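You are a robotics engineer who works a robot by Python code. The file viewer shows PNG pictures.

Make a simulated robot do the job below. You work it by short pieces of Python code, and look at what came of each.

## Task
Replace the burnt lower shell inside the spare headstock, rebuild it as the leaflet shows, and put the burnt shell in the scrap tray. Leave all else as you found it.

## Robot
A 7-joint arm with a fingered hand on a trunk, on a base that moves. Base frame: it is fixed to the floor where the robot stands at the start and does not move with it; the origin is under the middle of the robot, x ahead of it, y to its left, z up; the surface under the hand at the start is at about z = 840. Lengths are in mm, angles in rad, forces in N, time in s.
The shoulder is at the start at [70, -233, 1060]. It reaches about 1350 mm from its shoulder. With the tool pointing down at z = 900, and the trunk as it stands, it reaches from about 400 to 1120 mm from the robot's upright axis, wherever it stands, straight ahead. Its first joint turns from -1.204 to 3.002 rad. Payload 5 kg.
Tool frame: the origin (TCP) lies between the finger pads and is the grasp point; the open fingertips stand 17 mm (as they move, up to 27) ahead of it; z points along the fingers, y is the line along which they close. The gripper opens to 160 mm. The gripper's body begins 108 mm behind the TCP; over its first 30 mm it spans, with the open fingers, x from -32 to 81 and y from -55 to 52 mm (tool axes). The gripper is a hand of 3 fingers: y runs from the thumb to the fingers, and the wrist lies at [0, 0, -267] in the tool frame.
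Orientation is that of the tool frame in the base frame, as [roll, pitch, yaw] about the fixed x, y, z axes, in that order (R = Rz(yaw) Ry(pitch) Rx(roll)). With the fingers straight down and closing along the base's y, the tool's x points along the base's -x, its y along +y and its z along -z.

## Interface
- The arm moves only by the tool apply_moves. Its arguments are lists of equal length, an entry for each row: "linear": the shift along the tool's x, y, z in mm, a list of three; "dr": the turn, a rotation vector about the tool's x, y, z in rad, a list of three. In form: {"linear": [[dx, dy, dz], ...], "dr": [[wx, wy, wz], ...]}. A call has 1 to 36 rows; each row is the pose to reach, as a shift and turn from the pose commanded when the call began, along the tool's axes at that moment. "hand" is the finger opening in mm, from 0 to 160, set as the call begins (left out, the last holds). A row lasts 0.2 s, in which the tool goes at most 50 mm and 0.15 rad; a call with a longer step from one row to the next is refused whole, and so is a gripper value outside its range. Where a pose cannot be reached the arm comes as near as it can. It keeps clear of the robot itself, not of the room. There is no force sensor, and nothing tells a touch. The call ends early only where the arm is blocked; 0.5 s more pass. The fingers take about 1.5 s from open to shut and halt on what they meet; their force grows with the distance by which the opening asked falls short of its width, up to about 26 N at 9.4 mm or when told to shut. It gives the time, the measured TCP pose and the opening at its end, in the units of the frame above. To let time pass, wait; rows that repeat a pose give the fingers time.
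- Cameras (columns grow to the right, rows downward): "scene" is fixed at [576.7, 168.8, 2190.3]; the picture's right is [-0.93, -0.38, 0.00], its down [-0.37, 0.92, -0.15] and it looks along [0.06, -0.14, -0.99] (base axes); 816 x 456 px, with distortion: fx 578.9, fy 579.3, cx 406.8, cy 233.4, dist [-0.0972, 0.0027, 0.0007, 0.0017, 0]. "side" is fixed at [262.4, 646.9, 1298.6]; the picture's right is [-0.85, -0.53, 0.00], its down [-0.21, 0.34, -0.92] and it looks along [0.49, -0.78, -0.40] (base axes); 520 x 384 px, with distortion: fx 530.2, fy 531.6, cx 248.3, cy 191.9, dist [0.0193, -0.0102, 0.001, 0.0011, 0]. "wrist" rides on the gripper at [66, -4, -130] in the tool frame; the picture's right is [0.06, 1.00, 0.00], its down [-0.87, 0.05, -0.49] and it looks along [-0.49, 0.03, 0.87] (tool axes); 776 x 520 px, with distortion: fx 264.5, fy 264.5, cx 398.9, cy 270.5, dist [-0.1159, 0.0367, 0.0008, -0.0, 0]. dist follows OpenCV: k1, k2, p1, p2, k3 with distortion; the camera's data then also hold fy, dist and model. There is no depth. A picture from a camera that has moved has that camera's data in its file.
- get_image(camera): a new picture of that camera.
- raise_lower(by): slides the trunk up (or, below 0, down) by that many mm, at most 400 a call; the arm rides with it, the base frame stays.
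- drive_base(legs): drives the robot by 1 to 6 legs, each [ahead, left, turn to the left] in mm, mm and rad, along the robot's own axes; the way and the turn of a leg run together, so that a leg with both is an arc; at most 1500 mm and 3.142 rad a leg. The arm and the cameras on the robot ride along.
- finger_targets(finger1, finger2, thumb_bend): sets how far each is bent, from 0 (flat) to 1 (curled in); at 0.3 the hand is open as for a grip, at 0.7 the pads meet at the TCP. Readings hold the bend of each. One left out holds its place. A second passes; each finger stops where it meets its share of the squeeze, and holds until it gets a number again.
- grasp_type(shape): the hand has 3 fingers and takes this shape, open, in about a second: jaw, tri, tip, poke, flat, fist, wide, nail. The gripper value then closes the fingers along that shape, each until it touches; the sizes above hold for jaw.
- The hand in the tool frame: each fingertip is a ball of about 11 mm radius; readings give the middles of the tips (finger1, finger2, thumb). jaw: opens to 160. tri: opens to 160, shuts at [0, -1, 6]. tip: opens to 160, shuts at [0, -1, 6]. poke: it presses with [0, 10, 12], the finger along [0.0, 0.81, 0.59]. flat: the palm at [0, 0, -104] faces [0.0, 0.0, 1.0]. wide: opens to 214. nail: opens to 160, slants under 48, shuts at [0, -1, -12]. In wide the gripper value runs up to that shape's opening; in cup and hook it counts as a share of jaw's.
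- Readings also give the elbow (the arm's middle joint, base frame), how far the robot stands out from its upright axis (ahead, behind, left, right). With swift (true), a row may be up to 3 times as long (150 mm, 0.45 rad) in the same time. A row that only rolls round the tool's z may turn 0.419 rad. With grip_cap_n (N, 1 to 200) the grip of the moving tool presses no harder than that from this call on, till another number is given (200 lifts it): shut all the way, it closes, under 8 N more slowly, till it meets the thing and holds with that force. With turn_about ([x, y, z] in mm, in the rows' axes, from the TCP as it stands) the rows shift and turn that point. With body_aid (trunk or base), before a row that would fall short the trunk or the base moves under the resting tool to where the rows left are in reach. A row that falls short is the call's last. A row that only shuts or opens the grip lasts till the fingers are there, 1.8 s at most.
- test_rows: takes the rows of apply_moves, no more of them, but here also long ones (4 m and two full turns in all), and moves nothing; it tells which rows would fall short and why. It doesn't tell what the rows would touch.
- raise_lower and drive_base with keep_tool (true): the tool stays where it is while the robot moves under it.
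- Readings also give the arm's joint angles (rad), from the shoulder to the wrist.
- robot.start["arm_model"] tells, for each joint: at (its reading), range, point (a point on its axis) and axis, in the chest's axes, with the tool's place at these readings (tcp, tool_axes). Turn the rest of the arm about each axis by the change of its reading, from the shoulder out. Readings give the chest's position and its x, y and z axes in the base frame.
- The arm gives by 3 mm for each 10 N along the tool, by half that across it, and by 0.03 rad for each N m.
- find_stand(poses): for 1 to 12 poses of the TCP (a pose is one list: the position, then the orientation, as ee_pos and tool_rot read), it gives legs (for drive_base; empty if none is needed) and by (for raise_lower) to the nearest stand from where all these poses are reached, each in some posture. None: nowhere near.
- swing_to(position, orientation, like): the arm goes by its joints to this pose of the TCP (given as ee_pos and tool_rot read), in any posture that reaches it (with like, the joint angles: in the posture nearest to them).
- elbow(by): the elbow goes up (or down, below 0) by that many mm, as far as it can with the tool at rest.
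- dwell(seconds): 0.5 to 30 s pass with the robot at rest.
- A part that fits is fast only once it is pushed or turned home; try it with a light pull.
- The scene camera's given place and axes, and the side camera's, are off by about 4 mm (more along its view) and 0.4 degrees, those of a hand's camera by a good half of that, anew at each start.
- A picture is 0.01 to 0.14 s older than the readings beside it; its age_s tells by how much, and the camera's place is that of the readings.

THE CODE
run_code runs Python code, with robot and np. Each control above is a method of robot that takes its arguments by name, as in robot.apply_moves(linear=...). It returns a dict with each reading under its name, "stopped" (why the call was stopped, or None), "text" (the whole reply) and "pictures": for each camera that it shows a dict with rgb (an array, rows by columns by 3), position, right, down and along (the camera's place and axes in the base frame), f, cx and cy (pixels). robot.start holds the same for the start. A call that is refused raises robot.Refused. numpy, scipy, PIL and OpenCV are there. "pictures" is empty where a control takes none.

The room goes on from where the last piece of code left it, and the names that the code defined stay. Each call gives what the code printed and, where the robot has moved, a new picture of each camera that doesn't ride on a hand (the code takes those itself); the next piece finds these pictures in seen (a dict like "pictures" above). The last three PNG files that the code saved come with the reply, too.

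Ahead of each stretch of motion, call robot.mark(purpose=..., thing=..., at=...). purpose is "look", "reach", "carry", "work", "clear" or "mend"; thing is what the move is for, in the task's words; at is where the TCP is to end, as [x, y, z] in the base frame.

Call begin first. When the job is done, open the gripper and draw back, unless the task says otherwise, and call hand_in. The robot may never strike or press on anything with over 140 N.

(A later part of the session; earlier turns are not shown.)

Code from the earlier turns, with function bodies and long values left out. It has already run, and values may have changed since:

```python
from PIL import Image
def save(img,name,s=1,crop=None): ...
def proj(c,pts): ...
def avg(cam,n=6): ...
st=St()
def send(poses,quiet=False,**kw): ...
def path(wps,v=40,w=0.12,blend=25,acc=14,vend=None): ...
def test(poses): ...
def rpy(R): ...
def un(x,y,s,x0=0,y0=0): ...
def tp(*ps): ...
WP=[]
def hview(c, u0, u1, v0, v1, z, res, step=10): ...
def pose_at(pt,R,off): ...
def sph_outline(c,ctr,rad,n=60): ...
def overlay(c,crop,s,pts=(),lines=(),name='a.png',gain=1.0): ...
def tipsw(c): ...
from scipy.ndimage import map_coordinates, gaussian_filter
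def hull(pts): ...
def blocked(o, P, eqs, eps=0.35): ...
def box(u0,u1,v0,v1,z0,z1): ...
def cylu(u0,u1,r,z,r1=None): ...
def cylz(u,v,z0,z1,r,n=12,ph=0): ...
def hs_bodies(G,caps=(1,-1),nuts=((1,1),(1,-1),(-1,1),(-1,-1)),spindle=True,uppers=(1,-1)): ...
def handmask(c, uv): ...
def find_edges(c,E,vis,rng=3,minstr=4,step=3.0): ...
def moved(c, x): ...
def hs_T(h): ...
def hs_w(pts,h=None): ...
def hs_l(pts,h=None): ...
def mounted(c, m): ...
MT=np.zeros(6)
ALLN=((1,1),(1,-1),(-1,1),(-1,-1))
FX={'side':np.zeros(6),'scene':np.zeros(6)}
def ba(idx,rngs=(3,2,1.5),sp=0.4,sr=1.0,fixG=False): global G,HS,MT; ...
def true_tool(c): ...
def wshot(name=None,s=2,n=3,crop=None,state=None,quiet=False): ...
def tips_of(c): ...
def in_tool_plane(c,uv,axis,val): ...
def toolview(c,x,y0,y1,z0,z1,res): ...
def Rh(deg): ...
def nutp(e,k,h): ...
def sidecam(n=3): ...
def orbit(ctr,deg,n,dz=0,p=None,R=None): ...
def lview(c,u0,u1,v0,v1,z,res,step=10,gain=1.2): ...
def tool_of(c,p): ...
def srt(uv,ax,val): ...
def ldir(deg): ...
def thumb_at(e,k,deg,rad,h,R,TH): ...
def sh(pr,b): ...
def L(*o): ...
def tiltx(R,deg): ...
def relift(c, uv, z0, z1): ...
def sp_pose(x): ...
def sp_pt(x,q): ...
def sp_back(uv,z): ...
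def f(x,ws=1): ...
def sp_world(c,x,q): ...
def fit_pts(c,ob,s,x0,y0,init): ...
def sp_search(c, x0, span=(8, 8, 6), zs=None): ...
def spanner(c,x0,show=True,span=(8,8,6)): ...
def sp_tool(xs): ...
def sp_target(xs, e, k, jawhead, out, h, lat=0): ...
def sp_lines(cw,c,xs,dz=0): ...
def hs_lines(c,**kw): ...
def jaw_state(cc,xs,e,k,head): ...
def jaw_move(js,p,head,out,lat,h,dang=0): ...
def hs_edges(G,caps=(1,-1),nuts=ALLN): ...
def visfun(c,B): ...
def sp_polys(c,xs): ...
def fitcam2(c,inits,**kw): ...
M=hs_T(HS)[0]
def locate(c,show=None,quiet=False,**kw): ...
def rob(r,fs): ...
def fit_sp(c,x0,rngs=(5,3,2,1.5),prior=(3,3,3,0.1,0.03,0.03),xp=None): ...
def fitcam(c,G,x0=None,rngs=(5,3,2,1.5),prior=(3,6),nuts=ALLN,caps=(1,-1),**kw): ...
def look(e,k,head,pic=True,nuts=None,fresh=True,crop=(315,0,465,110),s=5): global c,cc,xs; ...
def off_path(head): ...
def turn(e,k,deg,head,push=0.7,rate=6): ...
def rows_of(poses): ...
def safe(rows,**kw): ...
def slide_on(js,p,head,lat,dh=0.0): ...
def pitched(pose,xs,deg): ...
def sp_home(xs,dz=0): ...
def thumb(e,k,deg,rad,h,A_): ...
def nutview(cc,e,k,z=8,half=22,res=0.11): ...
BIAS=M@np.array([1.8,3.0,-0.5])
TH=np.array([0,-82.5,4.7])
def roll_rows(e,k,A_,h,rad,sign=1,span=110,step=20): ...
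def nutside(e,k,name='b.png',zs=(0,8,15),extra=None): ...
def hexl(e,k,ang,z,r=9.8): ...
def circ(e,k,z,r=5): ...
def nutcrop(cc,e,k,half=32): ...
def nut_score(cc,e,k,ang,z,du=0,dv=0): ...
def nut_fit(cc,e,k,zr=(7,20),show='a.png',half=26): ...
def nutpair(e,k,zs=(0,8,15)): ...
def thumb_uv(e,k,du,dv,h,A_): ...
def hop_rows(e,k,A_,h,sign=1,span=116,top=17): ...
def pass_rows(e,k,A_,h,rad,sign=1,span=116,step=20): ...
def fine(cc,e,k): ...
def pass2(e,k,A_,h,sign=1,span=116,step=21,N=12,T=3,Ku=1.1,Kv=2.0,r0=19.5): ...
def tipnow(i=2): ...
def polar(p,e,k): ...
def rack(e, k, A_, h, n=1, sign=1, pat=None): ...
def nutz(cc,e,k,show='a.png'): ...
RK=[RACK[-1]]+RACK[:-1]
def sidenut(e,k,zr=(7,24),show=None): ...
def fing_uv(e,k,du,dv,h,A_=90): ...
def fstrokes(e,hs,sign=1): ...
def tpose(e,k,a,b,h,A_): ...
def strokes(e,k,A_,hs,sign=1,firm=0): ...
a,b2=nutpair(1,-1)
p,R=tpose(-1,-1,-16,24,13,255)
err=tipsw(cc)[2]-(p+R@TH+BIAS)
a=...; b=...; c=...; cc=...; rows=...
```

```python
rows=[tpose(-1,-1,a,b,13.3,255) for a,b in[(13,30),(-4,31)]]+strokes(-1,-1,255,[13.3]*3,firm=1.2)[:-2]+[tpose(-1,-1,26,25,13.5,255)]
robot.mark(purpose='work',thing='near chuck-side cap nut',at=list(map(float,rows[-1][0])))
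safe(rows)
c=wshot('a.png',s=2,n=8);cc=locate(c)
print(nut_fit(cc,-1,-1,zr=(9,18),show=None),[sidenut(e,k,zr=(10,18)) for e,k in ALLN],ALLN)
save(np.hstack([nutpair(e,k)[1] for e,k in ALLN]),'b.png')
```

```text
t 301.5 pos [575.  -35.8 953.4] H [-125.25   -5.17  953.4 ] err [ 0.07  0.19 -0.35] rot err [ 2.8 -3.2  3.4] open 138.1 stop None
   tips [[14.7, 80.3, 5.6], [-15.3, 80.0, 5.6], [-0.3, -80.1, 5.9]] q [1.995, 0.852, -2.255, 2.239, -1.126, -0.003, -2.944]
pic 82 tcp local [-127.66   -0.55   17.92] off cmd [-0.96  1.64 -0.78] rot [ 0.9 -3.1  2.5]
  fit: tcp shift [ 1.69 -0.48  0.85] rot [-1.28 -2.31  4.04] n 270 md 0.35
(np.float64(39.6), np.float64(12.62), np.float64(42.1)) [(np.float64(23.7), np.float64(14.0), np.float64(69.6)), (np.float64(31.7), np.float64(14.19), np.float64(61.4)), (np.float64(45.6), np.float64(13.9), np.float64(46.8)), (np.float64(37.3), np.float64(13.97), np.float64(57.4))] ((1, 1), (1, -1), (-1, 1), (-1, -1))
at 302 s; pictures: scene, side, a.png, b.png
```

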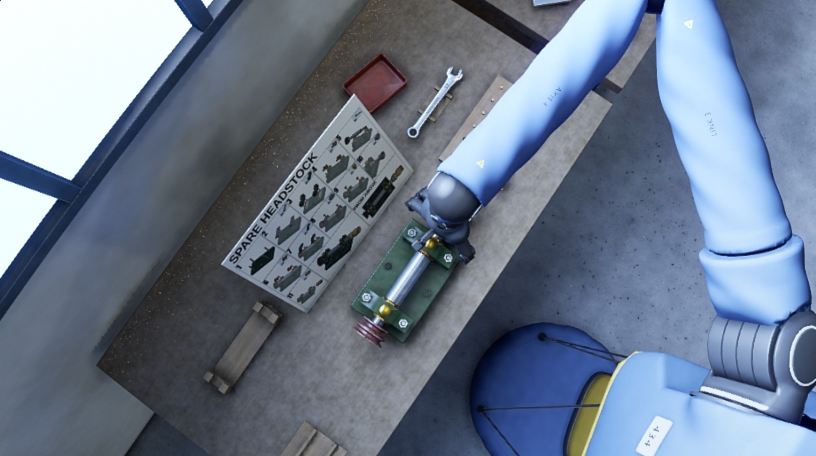

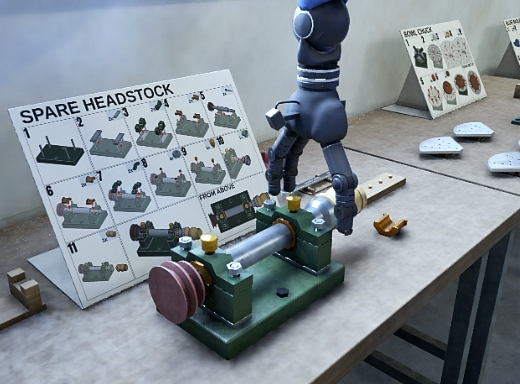

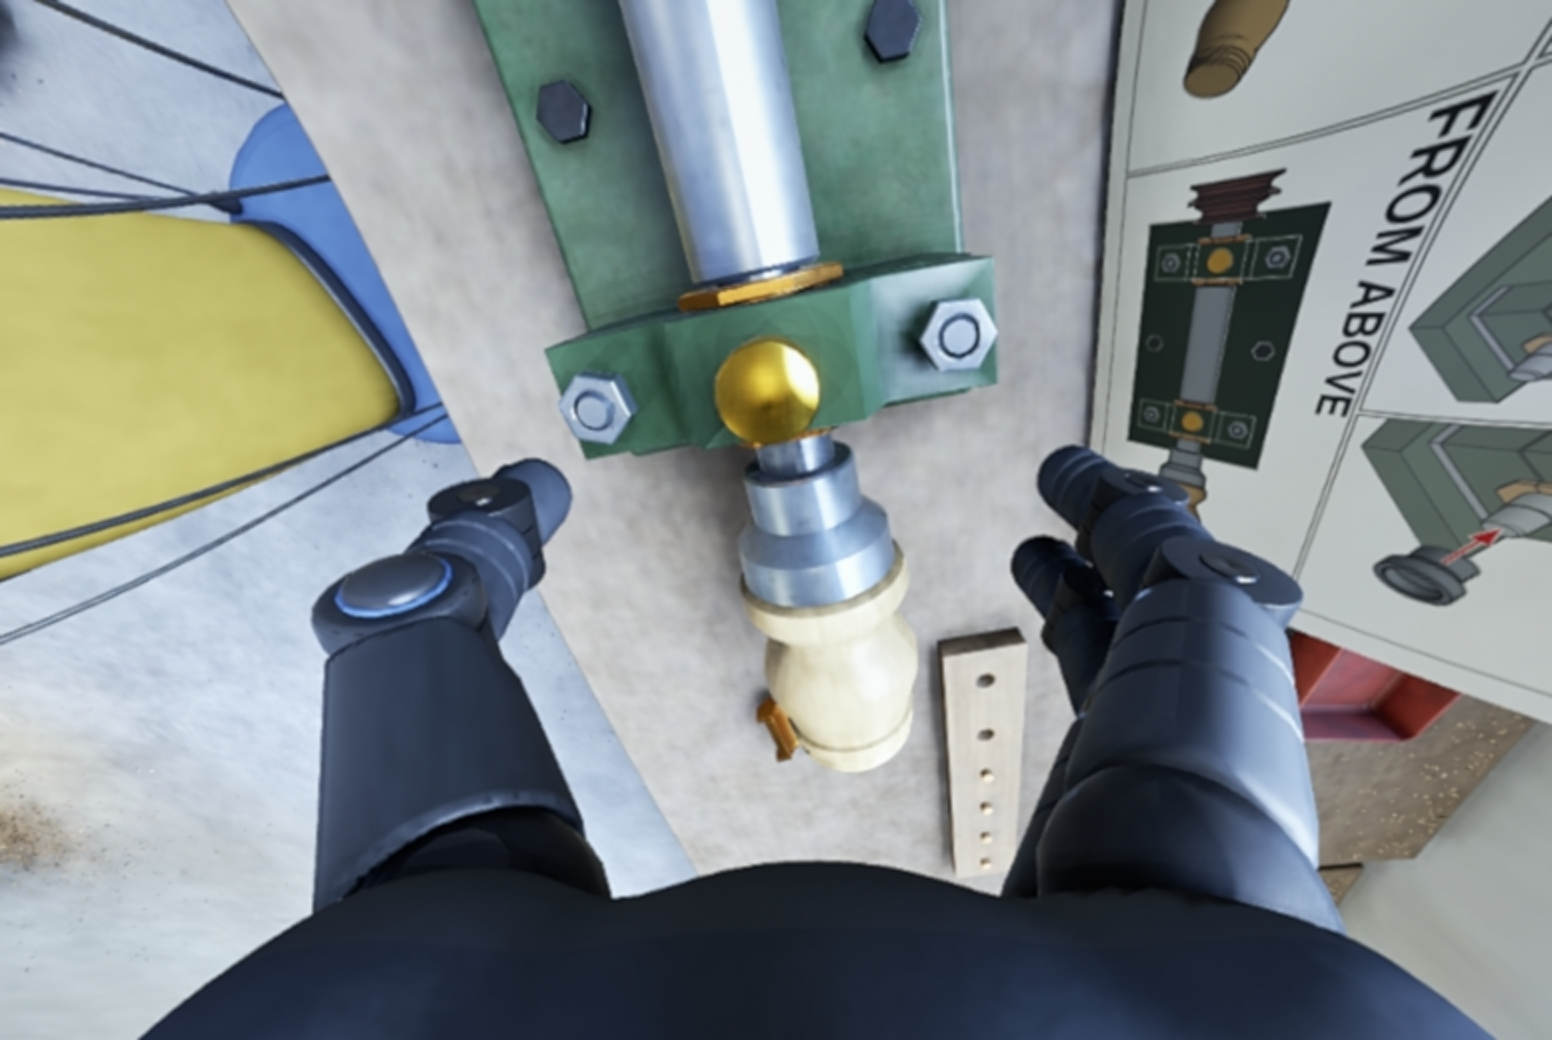

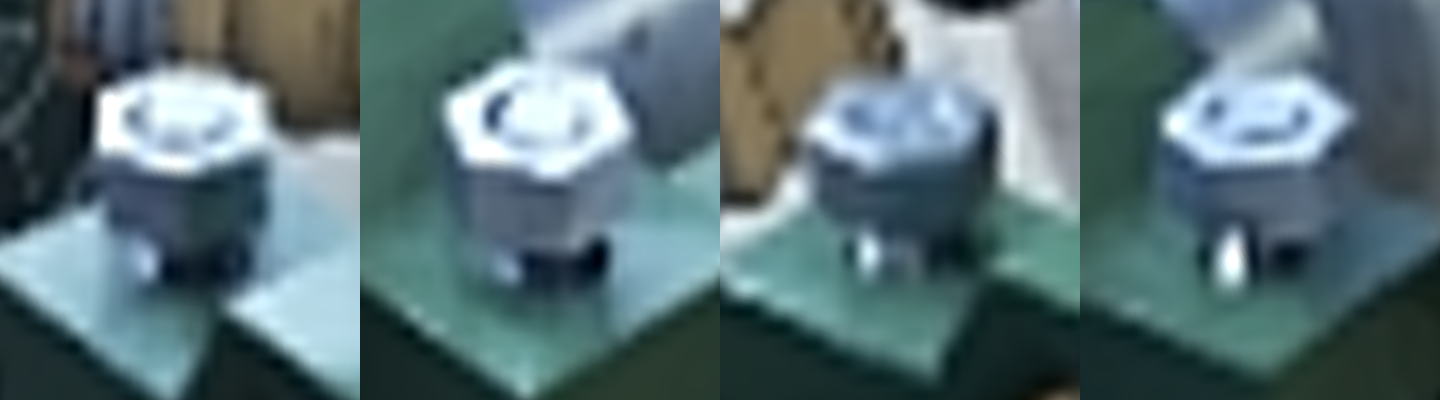

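```python
for i,c_ in enumerate(WP[:57]):
    t=np.array(c_['tips']);print(i,np.round(hs_l(c_['tcp'])),np.round(t[0],0),np.round(t[2],0),end=' | ' if i%2==0 else '\n')
```

```text
Traceback (most recent call last):
  File "code115", line 2, in <module>
    t=np.array(c_['tips']);print(i,np.round(hs_l(c_['tcp'])),np.round(t[0],0),np.round(t[2],0),end=' | ' if i%2==0 else '\n')
               ~~^^^^^^^^
KeyError: 'tips'
at 302 s; pictures: none, as the robot has not moved
```

```python
for i,c_ in enumerate(WP[:57]):
    if 'tips' not in c_: continue
    t=np.array(c_['tips']);print(i,np.round(hs_l(c_['tcp'])),np.round(t[0],0),np.round(t[2],0),end=' | ' if i%2==0 else '\n')
```

```text
1 [189. 151. 147.] [15. 89.  6.] [ -0. -92.   5.]
2 [ 92. -18. 118.] [15. 40. -2.] [  1. -42.  -4.] | 3 [ 87. -55.  59.] [15. 42.  5.] [  0. -56.   5.]
4 [ 87. -55.  59.] [15. 24.  6.] [  0. -28.   5.] | 5 [ 85. -52.  18.] [14. 24.  7.] [  0. -24.   5.]
6 [ 83. -53.  19.] [15.  7.  4.] [ -0. -18.   5.] | 7 [ 82. -53.  18.] [15.  5.  4.] [  0. -16.   6.]
8 [ 84. -54.  18.] [15.  5.  3.] [ -0. -18.   4.] | 9 [ 82. -52.  21.] [15. -2.  1.] [  1. -15.   5.]
10 [ 77. -47.  21.] [16. -6. -0.] [  0. -17.   5.] | 11 [ 83. -54.  65.] [ 15.  22. -11.] [  0. -24. -14.]
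12 [168. -32.  17.] [15. 76.  6.] [  0. -77.   5.] | 13 [137. -16.  18.] [15. 76.  6.] [ -0. -80.   4.]
14 [-381.  190.  -26.] [15. 33.  6.] [ -0. -34.   5.] | 15 [-383.  188.  -73.] [15. 25.  7.] [  0. -28.   5.]
16 [-383.  187.  -72.] [15. 18.  7.] [ -1. -25.   5.] | 17 [-382.  187.  -70.] [14. 17.  7.] [  1. -19.   4.]
18 [-383.  188.  -14.] [15. 11.  5.] [ -0. -12.   3.] | 19 [-335.  337.  -43.] [15.  4.  4.] [-0. -3.  3.]
20 [-340.  338.  -49.] [15. 30.  6.] [ -0. -31.   4.] | 21 [-342.  336.  -59.] [14. 23.  6.] [ -0. -26.   6.]
22 [-342.  335.  -14.] [15.  5.  3.] [ 0. -4.  1.] | 23 [-342.  335.  -14.] [15.  5.  3.] [ 0. -4.  1.]
24 [-326.  346.  -67.] [15.  6.  4.] [-0. -4.  2.] | 25 [-312.  351.  -70.] [15.  6.  4.] [ 0. -5.  3.]
26 [-312.  351.  -70.] [14. 22.  6.] [  0. -23.   4.] | 27 [-361.  339.  -21.] [15. 30.  6.] [ -1. -32.   4.]
28 [-364.  338.  -71.] [ 15.  26. -11.] [  0. -26. -14.] | 29 [-375.  337.  -68.] [ 15.  26. -11.] [  0. -27. -13.]
30 [-375.  337.  -67.] [ 15.  17. -12.] [ -0. -19. -14.] | 31 [-374.  338.  -67.] [ 15.  15. -11.] [  0. -20. -12.]
32 [-374.  338.  -67.] [ 15.  15. -11.] [  0. -20. -12.] | 33 [-375.  338.  -60.] [ 15.  15. -12.] [  0. -20. -12.]
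34 [-375.  338.  -60.] [ 15.  14. -11.] [ -0. -17. -13.] | 35 [-375.  338.  -60.] [ 15.  14. -11.] [ -0. -17. -13.]
36 [ 30. -86.  21.] [ 15.  14. -11.] [ -0. -17. -13.] | 37 [ 27. -89.   4.] [ 15.  14. -11.] [ -0. -17. -13.]
38 [ 10. -79.   5.] [ 15.  14. -11.] [ -0. -17. -13.] | 39 [  -1. -102.    5.] [ 15.  13. -11.] [ -0. -17. -13.]
40 [-160. -113.    5.] [ 15.  13. -11.] [ -0. -17. -13.] | 41 [ 108. -167.   18.] [ 14.  14. -11.] [ -0. -17. -13.]
42 [ 106. -166.    4.] [ 14.  14. -11.] [ -0. -17. -13.] | 43 [ 108. -146.    5.] [ 14.  14. -11.] [ -0. -17. -13.]
44 [   9. -115.    4.] [ 15.  12. -11.] [ -0. -17. -13.] | 45 [178. 128.  17.] [ 15.  14. -10.] [ -0. -17. -13.]
46 [176. 126.   4.] [ 15.  14. -10.] [ -0. -17. -13.] | 47 [160. 117.   3.] [ 15.  14. -10.] [ -0. -17. -13.]
48 [184.  58.   4.] [ 15.  14. -10.] [ -0. -17. -13.] | 49 [  5. 126.  29.] [ 15.  14. -10.] [ -0. -17. -13.]
50 [  4. 126.  14.] [ 15.  14. -10.] [  0. -17. -12.] | 51 [-12. 115.  15.] [ 15.  14. -10.] [ -1. -17. -12.]
52 [15. 53. 14.] [ 15.  14. -10.] [ -1. -17. -12.] | 53 [-380.  188.  -67.] [ 15.  14. -10.] [ -1. -17. -12.]
54 [-384.  189.  -82.] [ 15.  14. -10.] [ -1. -17. -12.] | 55 [-384.  189.  -82.] [ 15.  26. -12.] [  0. -29. -13.]
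56 [-114.  -42.   37.] [15. 80.  7.] [ -0. -83.   5.] |
at 302 s; pictures: none, as the robot has not moved
```

```python
def tv(i,crop=(320,170,500,330),s=6,gain=1.8):
    c_=mounted(WP[i],MT);overlay(c_,crop,s,lines=[sph_outline(c_,t,r) for t,r in zip(tipsw(c_),(11,11,12))],name='t.png',gain=gain);return np.array(Image.open('t.png'))
save(tv(11,s=7),'a.png');save(tv(55,s=7),'b.png');save(tv(53,s=7),'c.png')
```

```text
at 302 s; pictures: b.png, t.png, c.png
```

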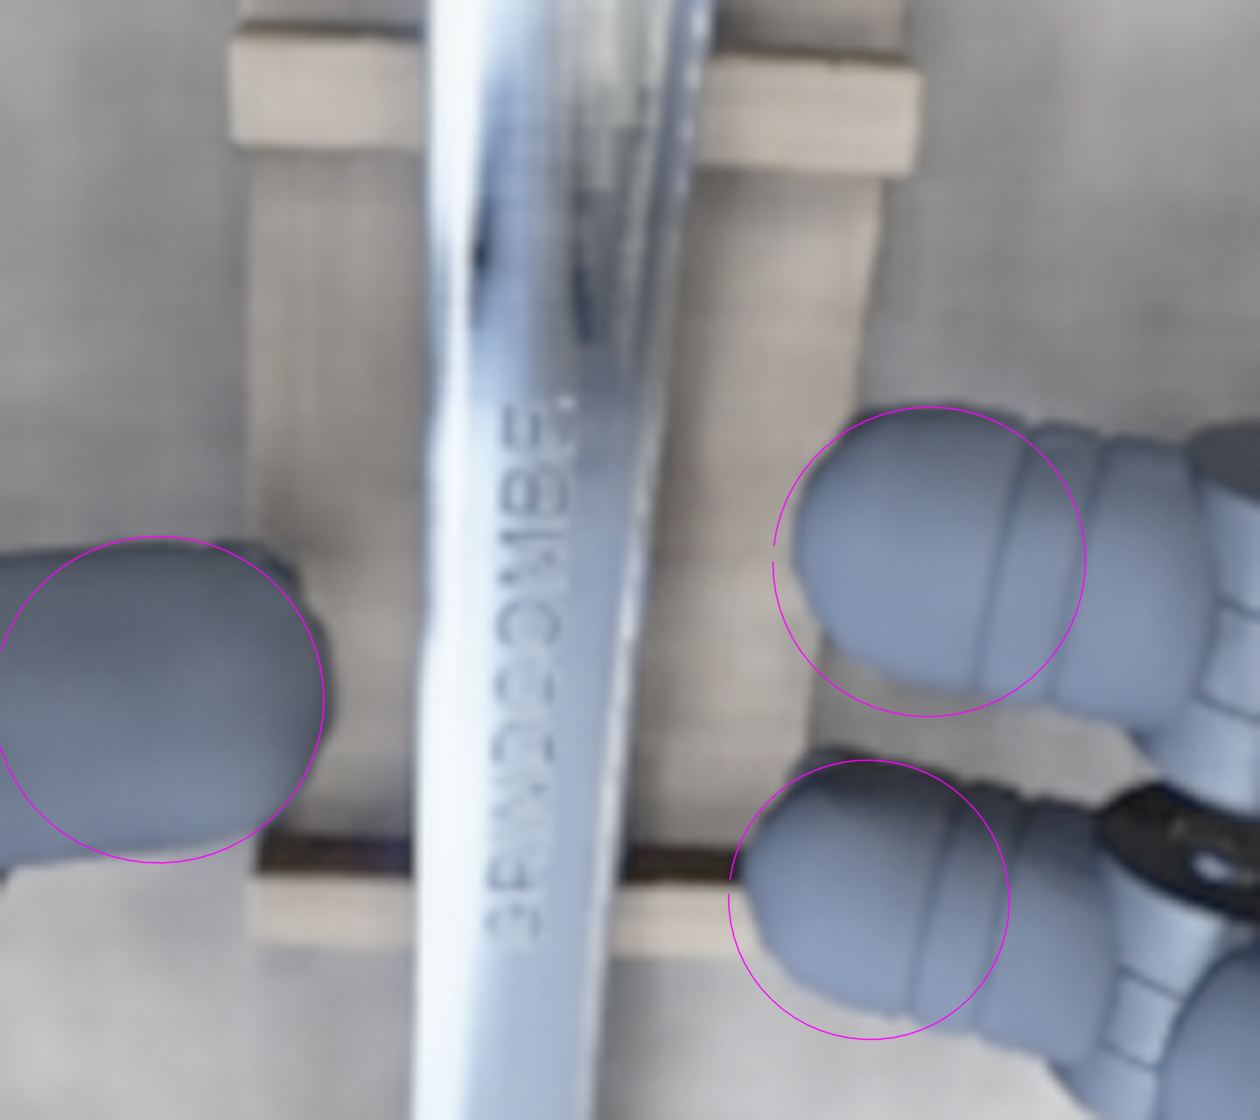

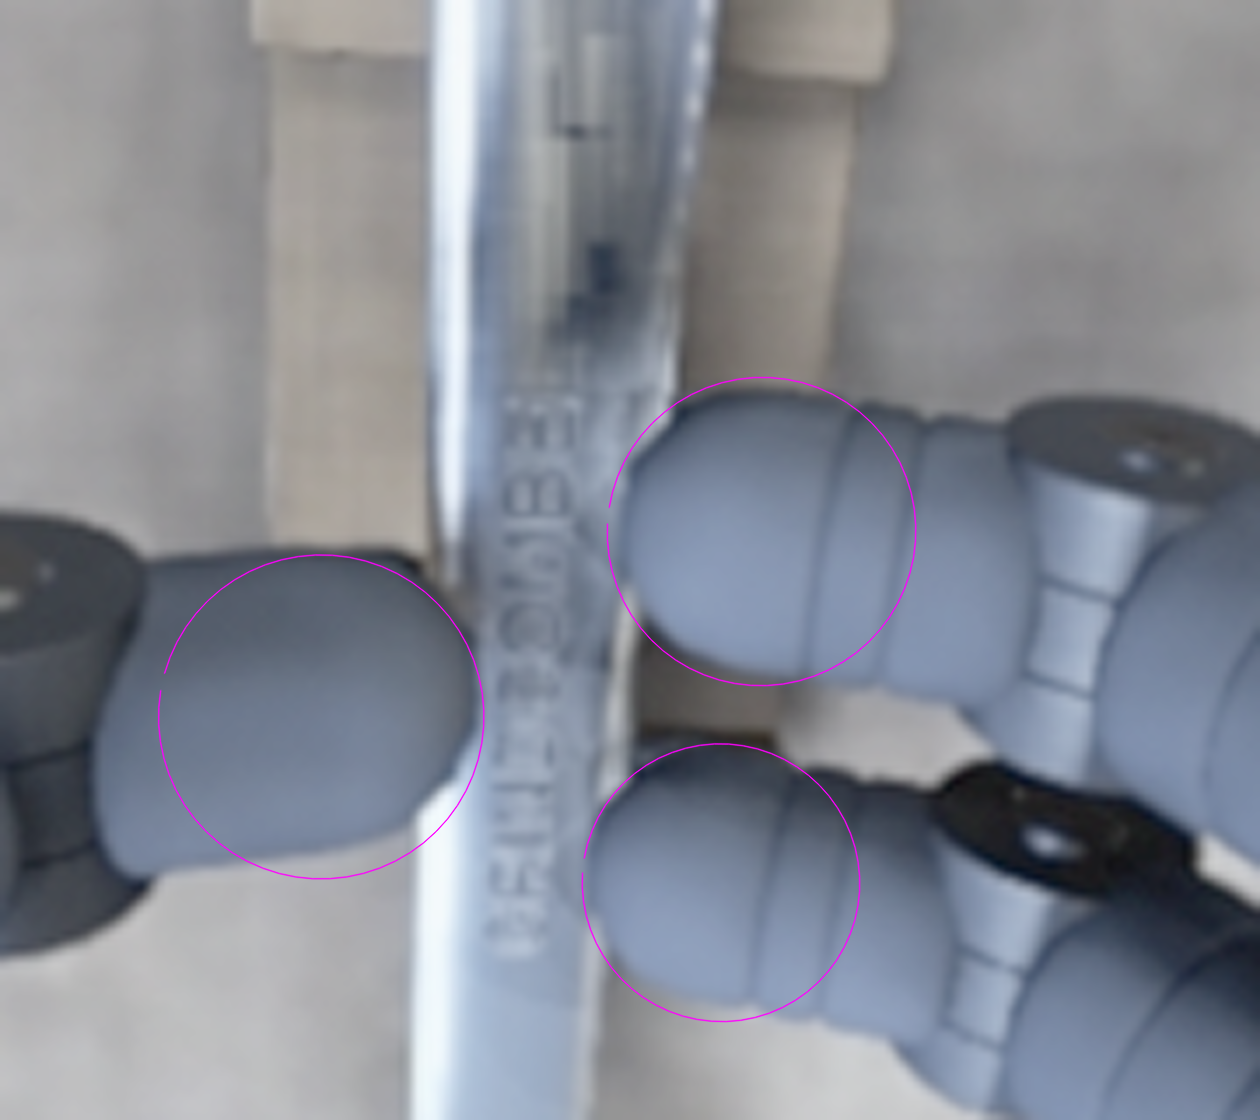

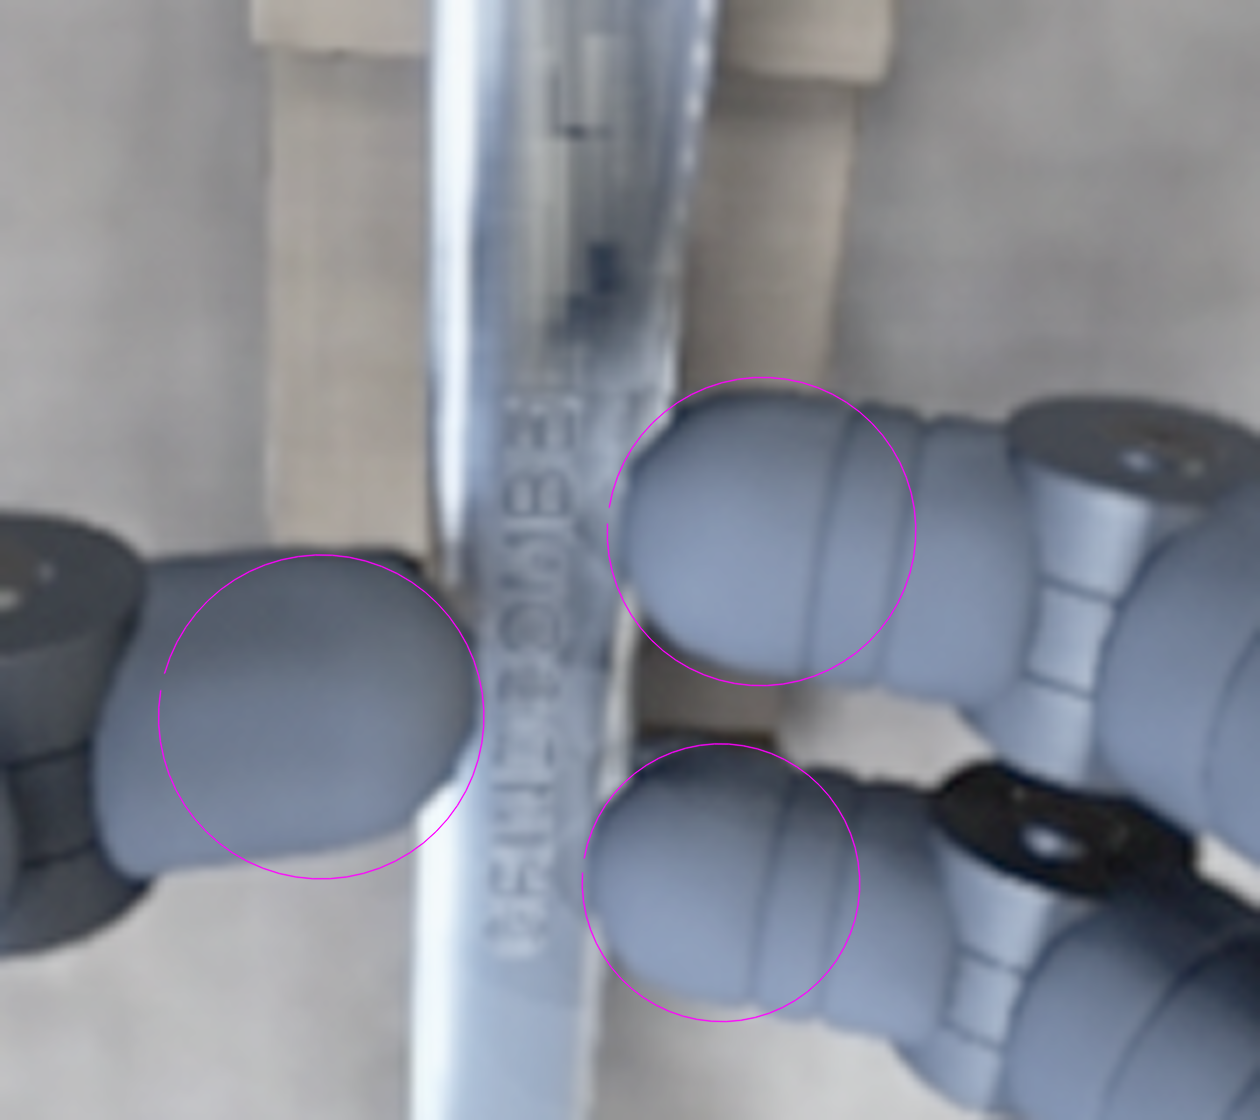

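```python
PEG0=[np.array([602,-318,856.]),np.array([594,-370,856.]),np.array([585,-408,856.]),np.array([576,-449,856.])]
cs=[mounted(WP[i],MT) for i in(14,53,55,82)]+[sidecam(12),moved(avg('scene',8),FX['scene'])]
ims=[lview(c_,-560,-260,40,115,-79,0.25,step=20) for c_ in cs]
save(np.vstack(ims[:3]),'a.png');save(np.vstack(ims[3:]),'b.png')
print([hs_l(c_['position']) for c_ in cs])
```

```text
[array([-450.  ,  194.02,  105.39]), array([-450.66,  196.25,   63.14]), array([-454.44,  196.77,   48.74]), array([-59.75,  12.13, 149.4 ]), array([ 475.31, -457.41,  362.2 ]), array([  73.58,  -45.46, 1254.26])]
at 302 s; pictures: a.png, b.png
```

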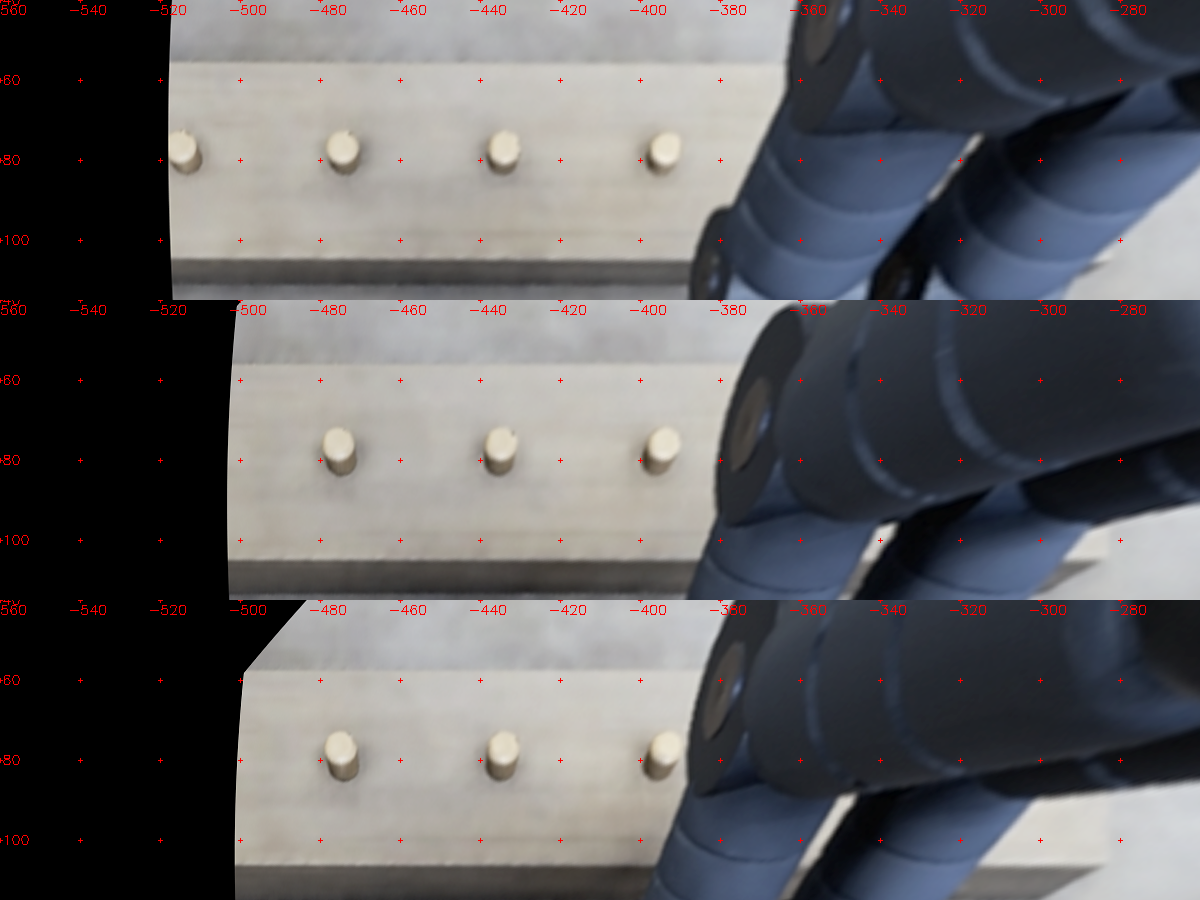

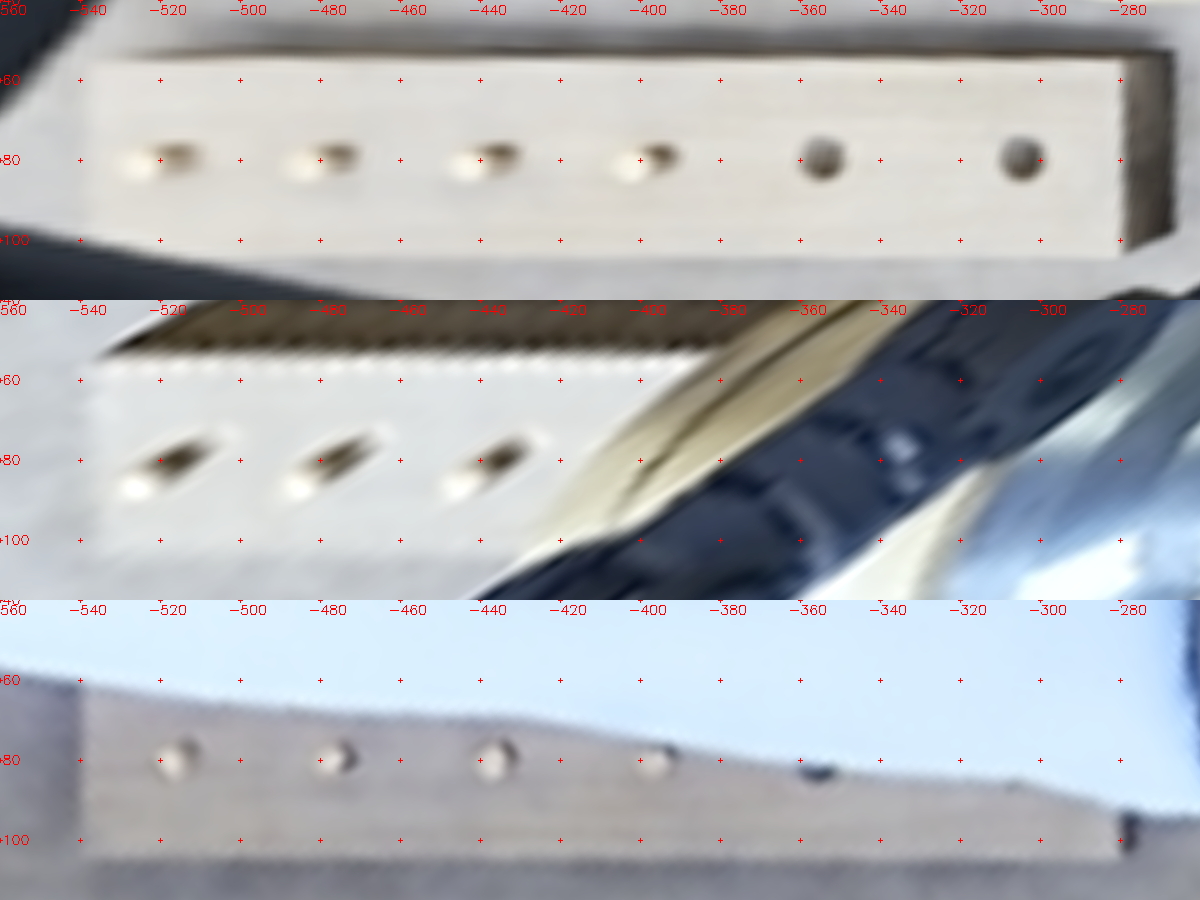

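```python
NT=np.array([0,3.5,0.])   # nut's axis in the tool frame when held
def nut_pose(ctr,A_,bias=None):
    R=Rh(A_);return (np.array(ctr)-R@NT-(BIAS*[.7,.7,1] if bias is None else bias),R)
def hexw(ctr,ang,r=9.81): return np.array([ctr+ldir(ang+60*i)*r for i in range(7)])
def hex_score(cc,ctr,ang,sides=range(6),mask=None):
    nut_score(cc,1,1,0,8) if 'gm' not in cc else None
    H=hexw(ctr,ang);sc=0
    for i in sides:
        P=np.linspace(H[i],H[i+1],9)[1:-1];uv=proj(cc,P);t=uv[-1]-uv[0];t/=np.linalg.norm(t);n=np.array([-t[1],t[0]])
        gg=np.array([map_coordinates(cc['gx'][j],[uv[:,1],uv[:,0]],order=1)*n[0]+map_coordinates(cc['gy'][j],[uv[:,1],uv[:,0]],order=1)*n[1] for j in range(3)])
        if mask is not None: gg=gg*mask(uv)[None,:]
        sc+=np.sqrt(np.linalg.norm(gg.mean(1))+1e-9)
    return sc
def tipmask(cc):
    cs=[(proj(cc,[t])[0],np.linalg.norm(sph_outline(cc,t,r)-proj(cc,[t])[0],axis=1).mean()+1) for t,r in zip(tipsw(cc),(10,10,12))]
    return lambda uv: np.all([np.linalg.norm(uv-q,axis=1)>r for q,r in cs],axis=0).astype(float)
def hex_find(cc,ctr,rng=3,angs=range(0,60,6),show='a.png',half=45,s=8,extra=()):
    from scipy.optimize import minimize
    mk=tipmask(cc);f=lambda x:-hex_score(cc,ctr+M[:,0]*x[1]+M[:,1]*x[2],x[0]+30,mask=mk)
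    g=np.arange(-rng,rng+.1,1.0);best=sorted([(f([a,u,v]),a,u,v) for a in angs for u in g for v in g])[:3]
    rs=[minimize(f,b[1:],method='Nelder-Mead',options=dict(initial_simplex=np.array(b[1:])+np.array([[0,0,0],[3,0,0],[0,.5,0],[0,0,.5]]),xatol=.02,fatol=.01)) for b in best]
    r=min(rs,key=lambda r:r.fun);P=ctr+M[:,0]*r.x[1]+M[:,1]*r.x[2]
    if show:
        x,y=proj(cc,[P])[0];cr=(max(int(x-half*1.3),0),max(int(y-half),0),int(x+half*1.3),int(y+half))
        overlay(cc,cr,s,lines=[proj(cc,hexw(P,r.x[0]+30))]+list(extra),name=show,gain=1.2)
    return P,r.x[0]%60,-r.fun
def intool(cc,P): return cc['R'].T@(P-cc['tcp'])
p,R=nut_pose(nutp(-1,-1,30),159.5)
rows=path([(st.p+[0,0,52],Rh(247)),(p+[0,0,42],Rh(175)),(p,R)],v=35,w=0.14,blend=14)
robot.mark(purpose='reach',thing='near chuck-side cap nut',at=list(map(float,p-[0,0,23])))
safe(rows,hand=32)
c=wshot(n=6);cc=locate(c)
P,a,s_=hex_find(cc,nutp(-1,-1,14));print(hs_l(P),a,s_,'in tool',intool(cc,P))
save(c['rgb'],'b.png',2)
```

```text
t 305.0 pos [537.6  15.7 963.5] H [-83.16 -52.92 963.5 ] err [-1.14 -1.12 -2.05] rot err [-1.9  3.6 -2.8] open 33.4 stop None
   tips [[15.0, 26.6, -12.6], [-15.0, 26.6, -11.8], [0.3, -28.1, -13.1]] q [1.957, 0.787, -2.164, 2.328, -1.164, -0.012, -1.11]
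pic 83 tcp local [-83.6  -47.41  29.64] off cmd [-0.71  1.46 -0.86] rot [ 1.6  2.3 -0.2]
  fit: tcp shift [0.88 2.09 0.95] rot [ 0.23 -0.25  5.78] n 393 md 0.35
[-84.62 -45.87  14.  ] 40.01099485254031 42.04426469294472 in tool [ 0.19  1.99 16.59]
at 305 s; pictures: scene, side, a.png, b.png
```

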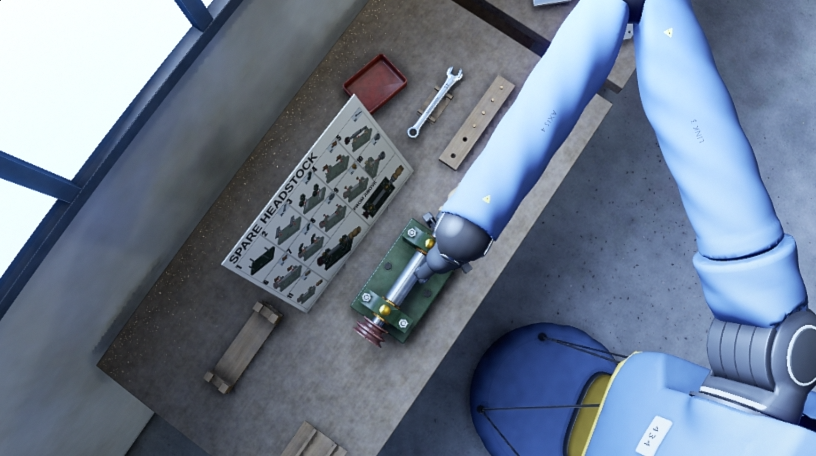

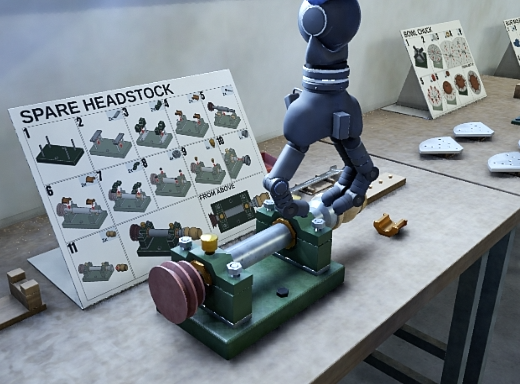

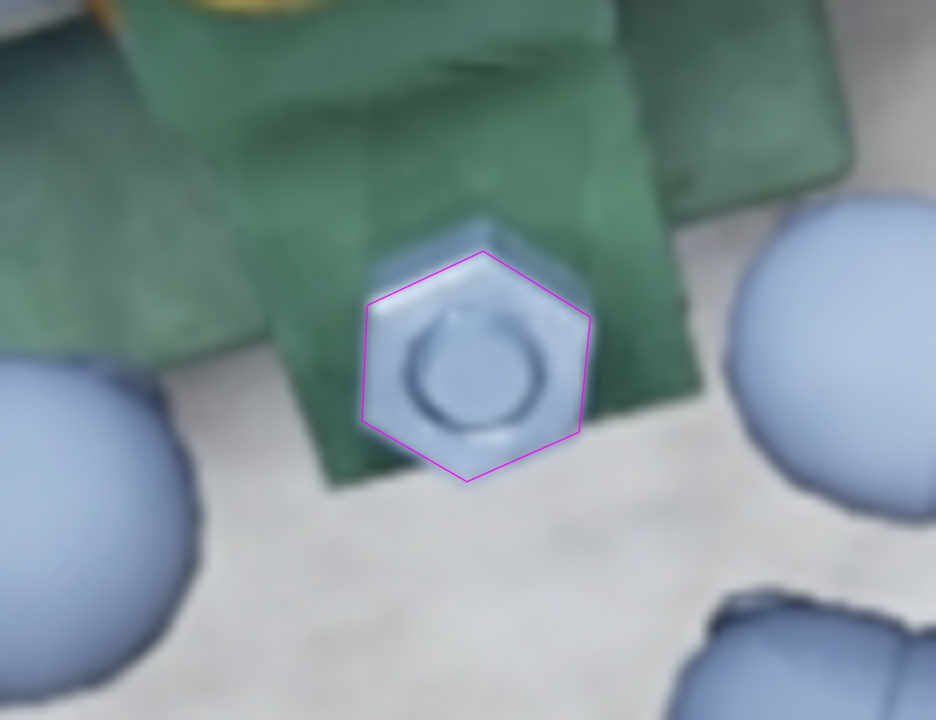

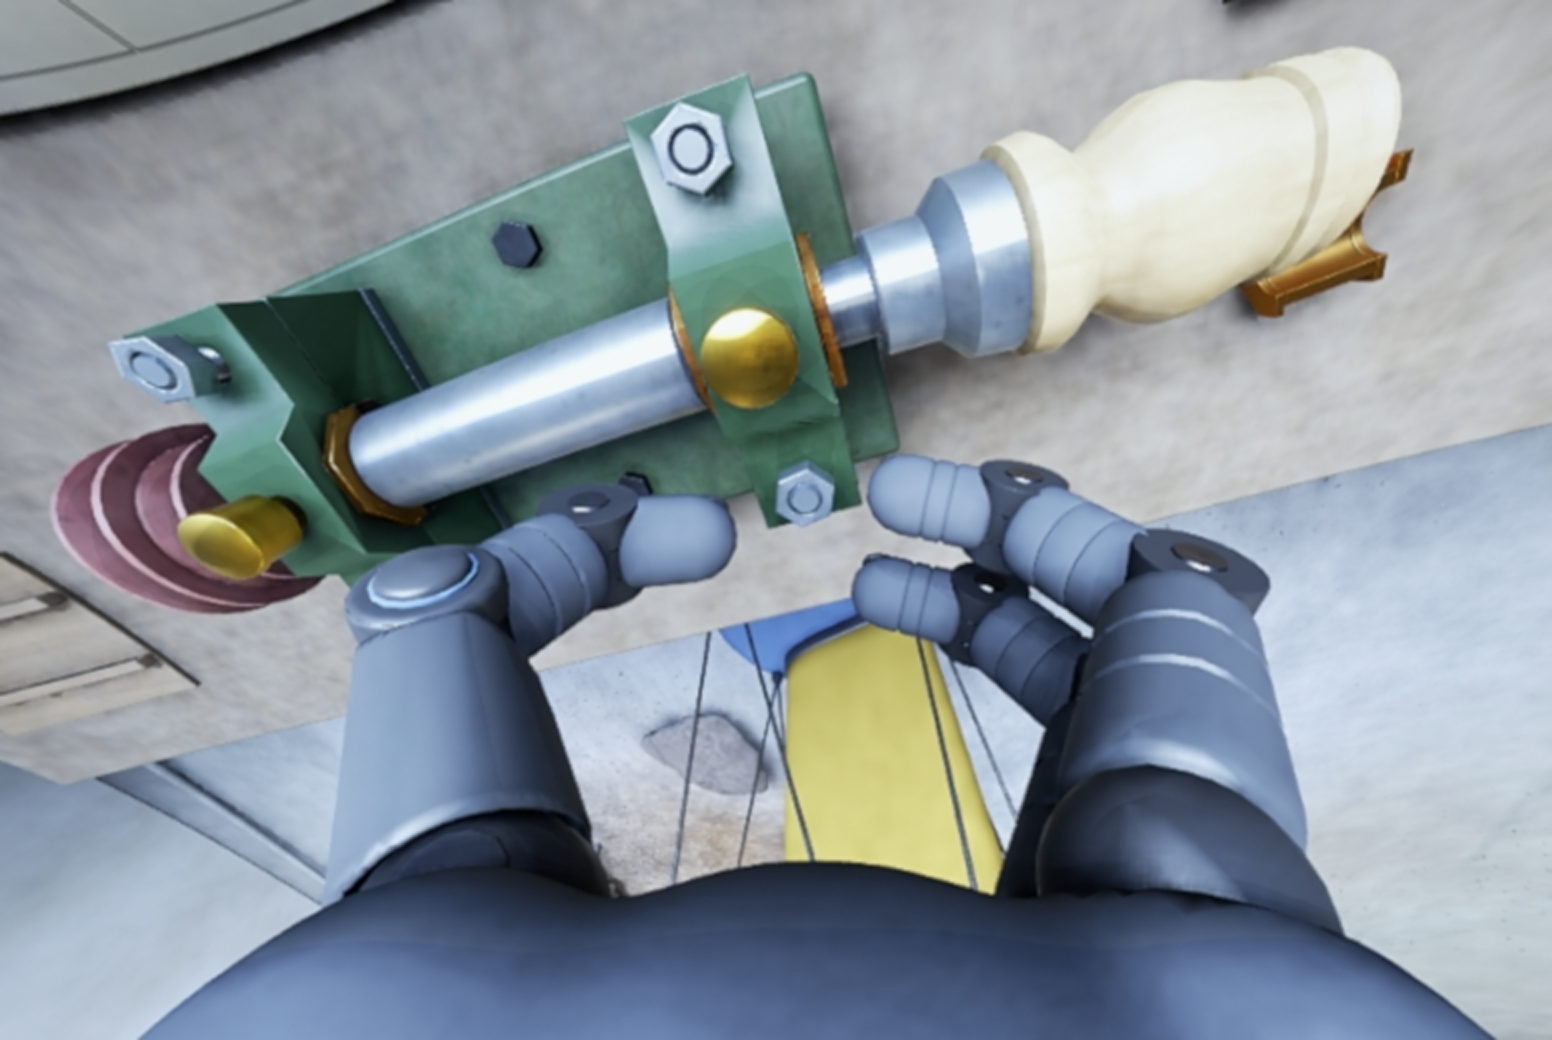

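```python
def tmove(d,R=None): return (st.p+st.R@np.array(d,float),st.R if R is None else R)
p,R=tmove([0.1,-1.5,24.3])
robot.mark(purpose='reach',thing='near chuck-side cap nut',at=list(map(float,p)))
send(path([(p,R)],v=14,acc=6))
c=wshot(n=4);cc=locate(c)
P,a,s_=hex_find(cc,nutp(-1,-1,14),show='b.png');print(hs_l(P),a,s_,'in tool',intool(cc,P))
d=intool(cc,P)
if abs(d[0])<1.6:
    send([(st.p,st.R)],hand=0,grip_cap_n=10)
    c=wshot(n=4);cc=locate(c)
    P,a,s_=hex_find(cc,nutp(-1,-1,14));print(hs_l(P),a,s_,'in tool',intool(cc,P))
```

```text
t 306.1 pos [539.4  18.5 940.9] H [-80.04 -51.77 940.9 ] err [-0.24  0.47 -0.35] rot err [-0.2  2.5 -1.8] open 33.4 stop None
   tips [[15.0, 26.6, -12.6], [-15.0, 26.6, -11.8], [0.3, -28.1, -13.1]] q [1.913, 0.778, -2.173, 2.311, -1.148, -0.056, -1.121]
pic 84 tcp local [-81.34 -47.9    5.12] off cmd [ 0.18  0.35 -1.08] rot [ 2.2  1.7 -1. ]
  fit: tcp shift [1.44 1.94 0.36] rot [ 1.27  2.6  -0.63] n 428 md 0.31
[-84.22 -46.66  14.  ] 38.561805921959184 41.21922380444398 in tool [ 0.82  4.28 -8.53]
t 308.2 pos [539.1  18.1 941. ] H [-80.49 -51.98 941.  ] err [-0.54  0.07 -0.25] rot err [-0.2  2.5 -1.8] open 3.7 stop None
   tips [[14.8, 12.0, -10.7], [-14.7, 9.8, -12.1], [-0.2, -15.0, -13.8]] q [1.913, 0.778, -2.173, 2.311, -1.148, -0.056, -1.121]
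pic 85 tcp local [-81.86 -48.08   5.18] off cmd [-0.35  0.18 -1.02] rot [ 2.3  0.8 -1. ]
  fit: tcp shift [1.05 1.65 0.54] rot [ 1.41  2.77 -0.58] n 391 md 0.29
[-86.9  -45.54  14.  ] 51.03667105574456 20.403716329173616 in tool [ 2.92  5.38 -8.31]
at 308 s; pictures: scene, side, b.png, a.png
```

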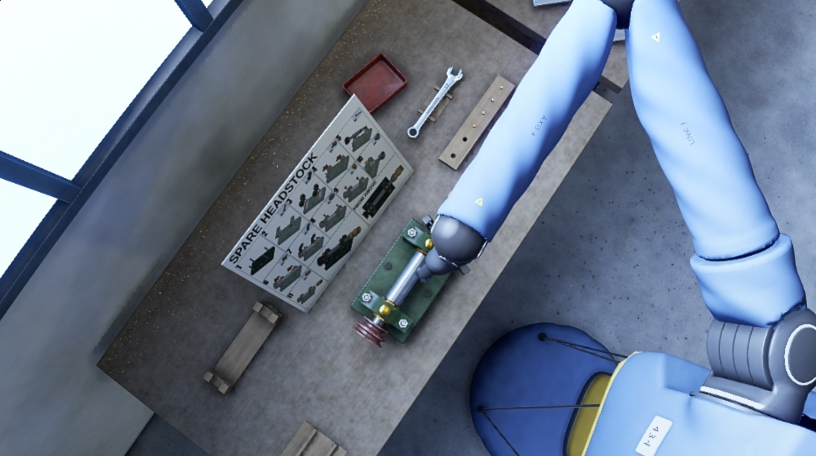

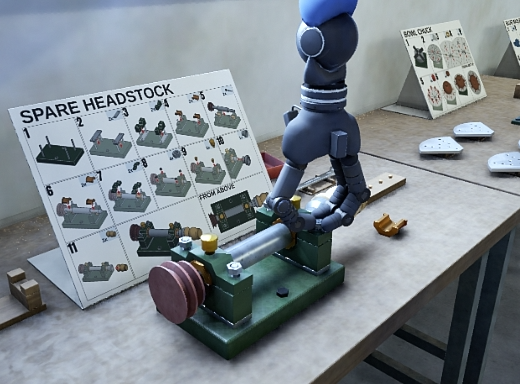

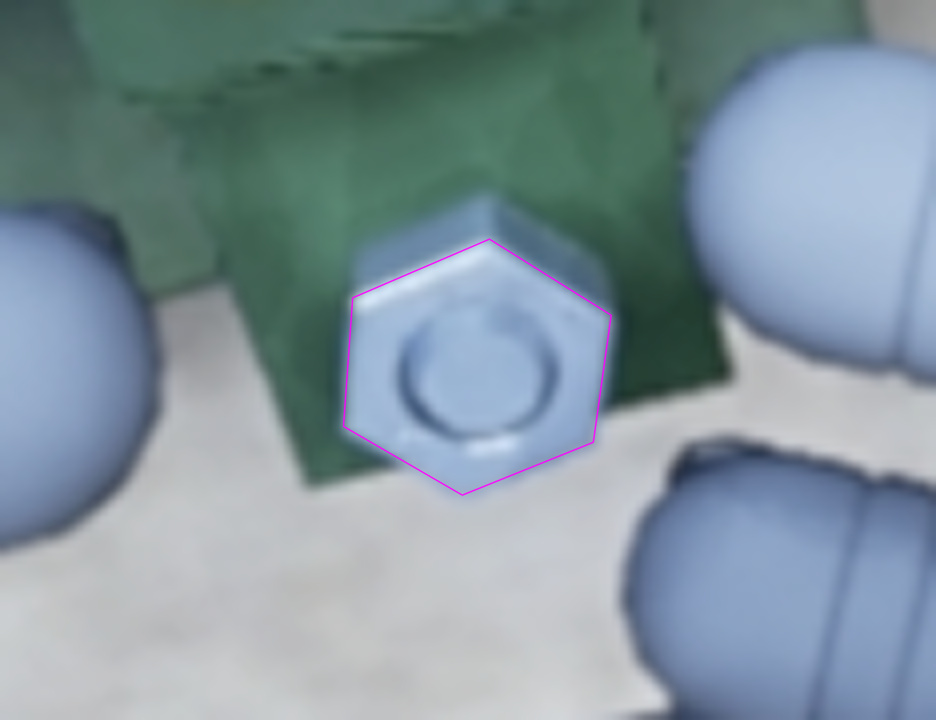

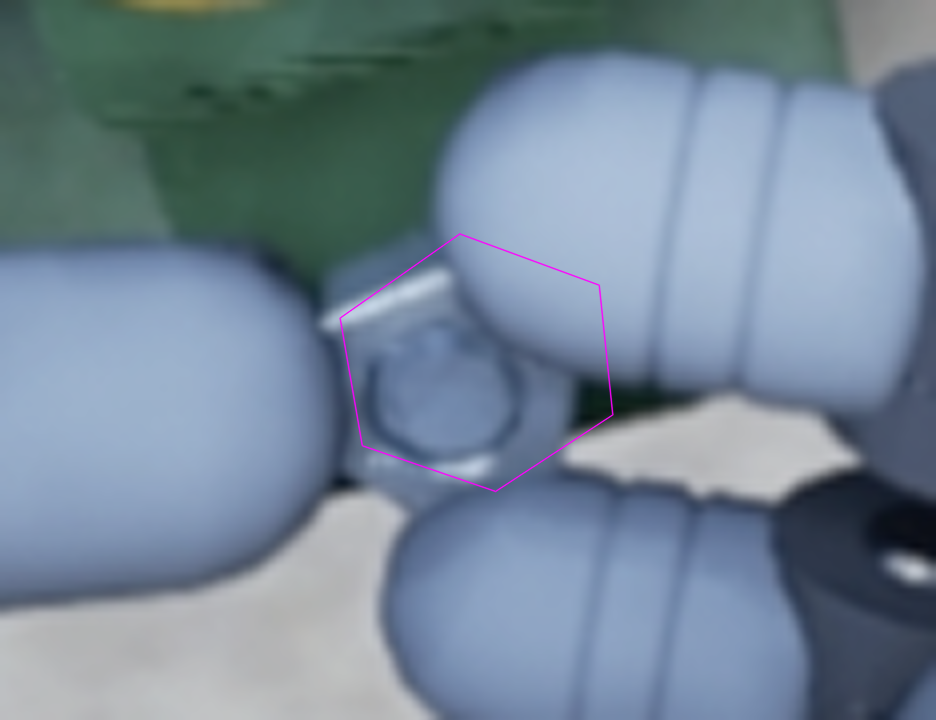

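```python
GC=(335,205,465,305)
def gview(c,name='a.png',s=8,crop=GC,gain=1.2,**kw): overlay(c,crop,s,name=name,gain=gain,**kw)
c85=cc
p,R=tmove([0,0,-5.5])
robot.mark(purpose='work',thing='near chuck-side cap nut',at=list(map(float,p)))
send([tmove([0,0,-2]),tmove([0,0,-4]),(p,R)])
c=wshot(n=4);cc=locate(c)
gview(c85,'a.png');gview(cc,'b.png');save(np.hstack([np.array(Image.open('a.png')),np.array(Image.open('b.png'))]),'a.png')
s_=sidecam(8);save(s_['rgb'],'b.png',10,(280,185,360,245))
```

```text
t 309.3 pos [540.3  18.  945. ] H [-80.33 -50.78 945.  ] err [ 0.66 -0.03 -1.75] rot err [-0.2  2.5 -1.8] open 1.7 stop None
   tips [[15.2, 11.1, -11.0], [-14.6, 8.8, -12.6], [-0.1, -15.0, -12.7]] q [1.92, 0.782, -2.169, 2.313, -1.154, -0.047, -1.121]
pic 86 tcp local [-82.74 -46.05  10.84] off cmd [-1.23  2.2  -0.86] rot [ 0.9 -0.7 -0.9]
  fit: tcp shift [ 1.9   0.55 -0.2 ] rot [ 2.38  3.11 -0.74] n 371 md 0.3
at 309 s; pictures: scene, side, b.png
```

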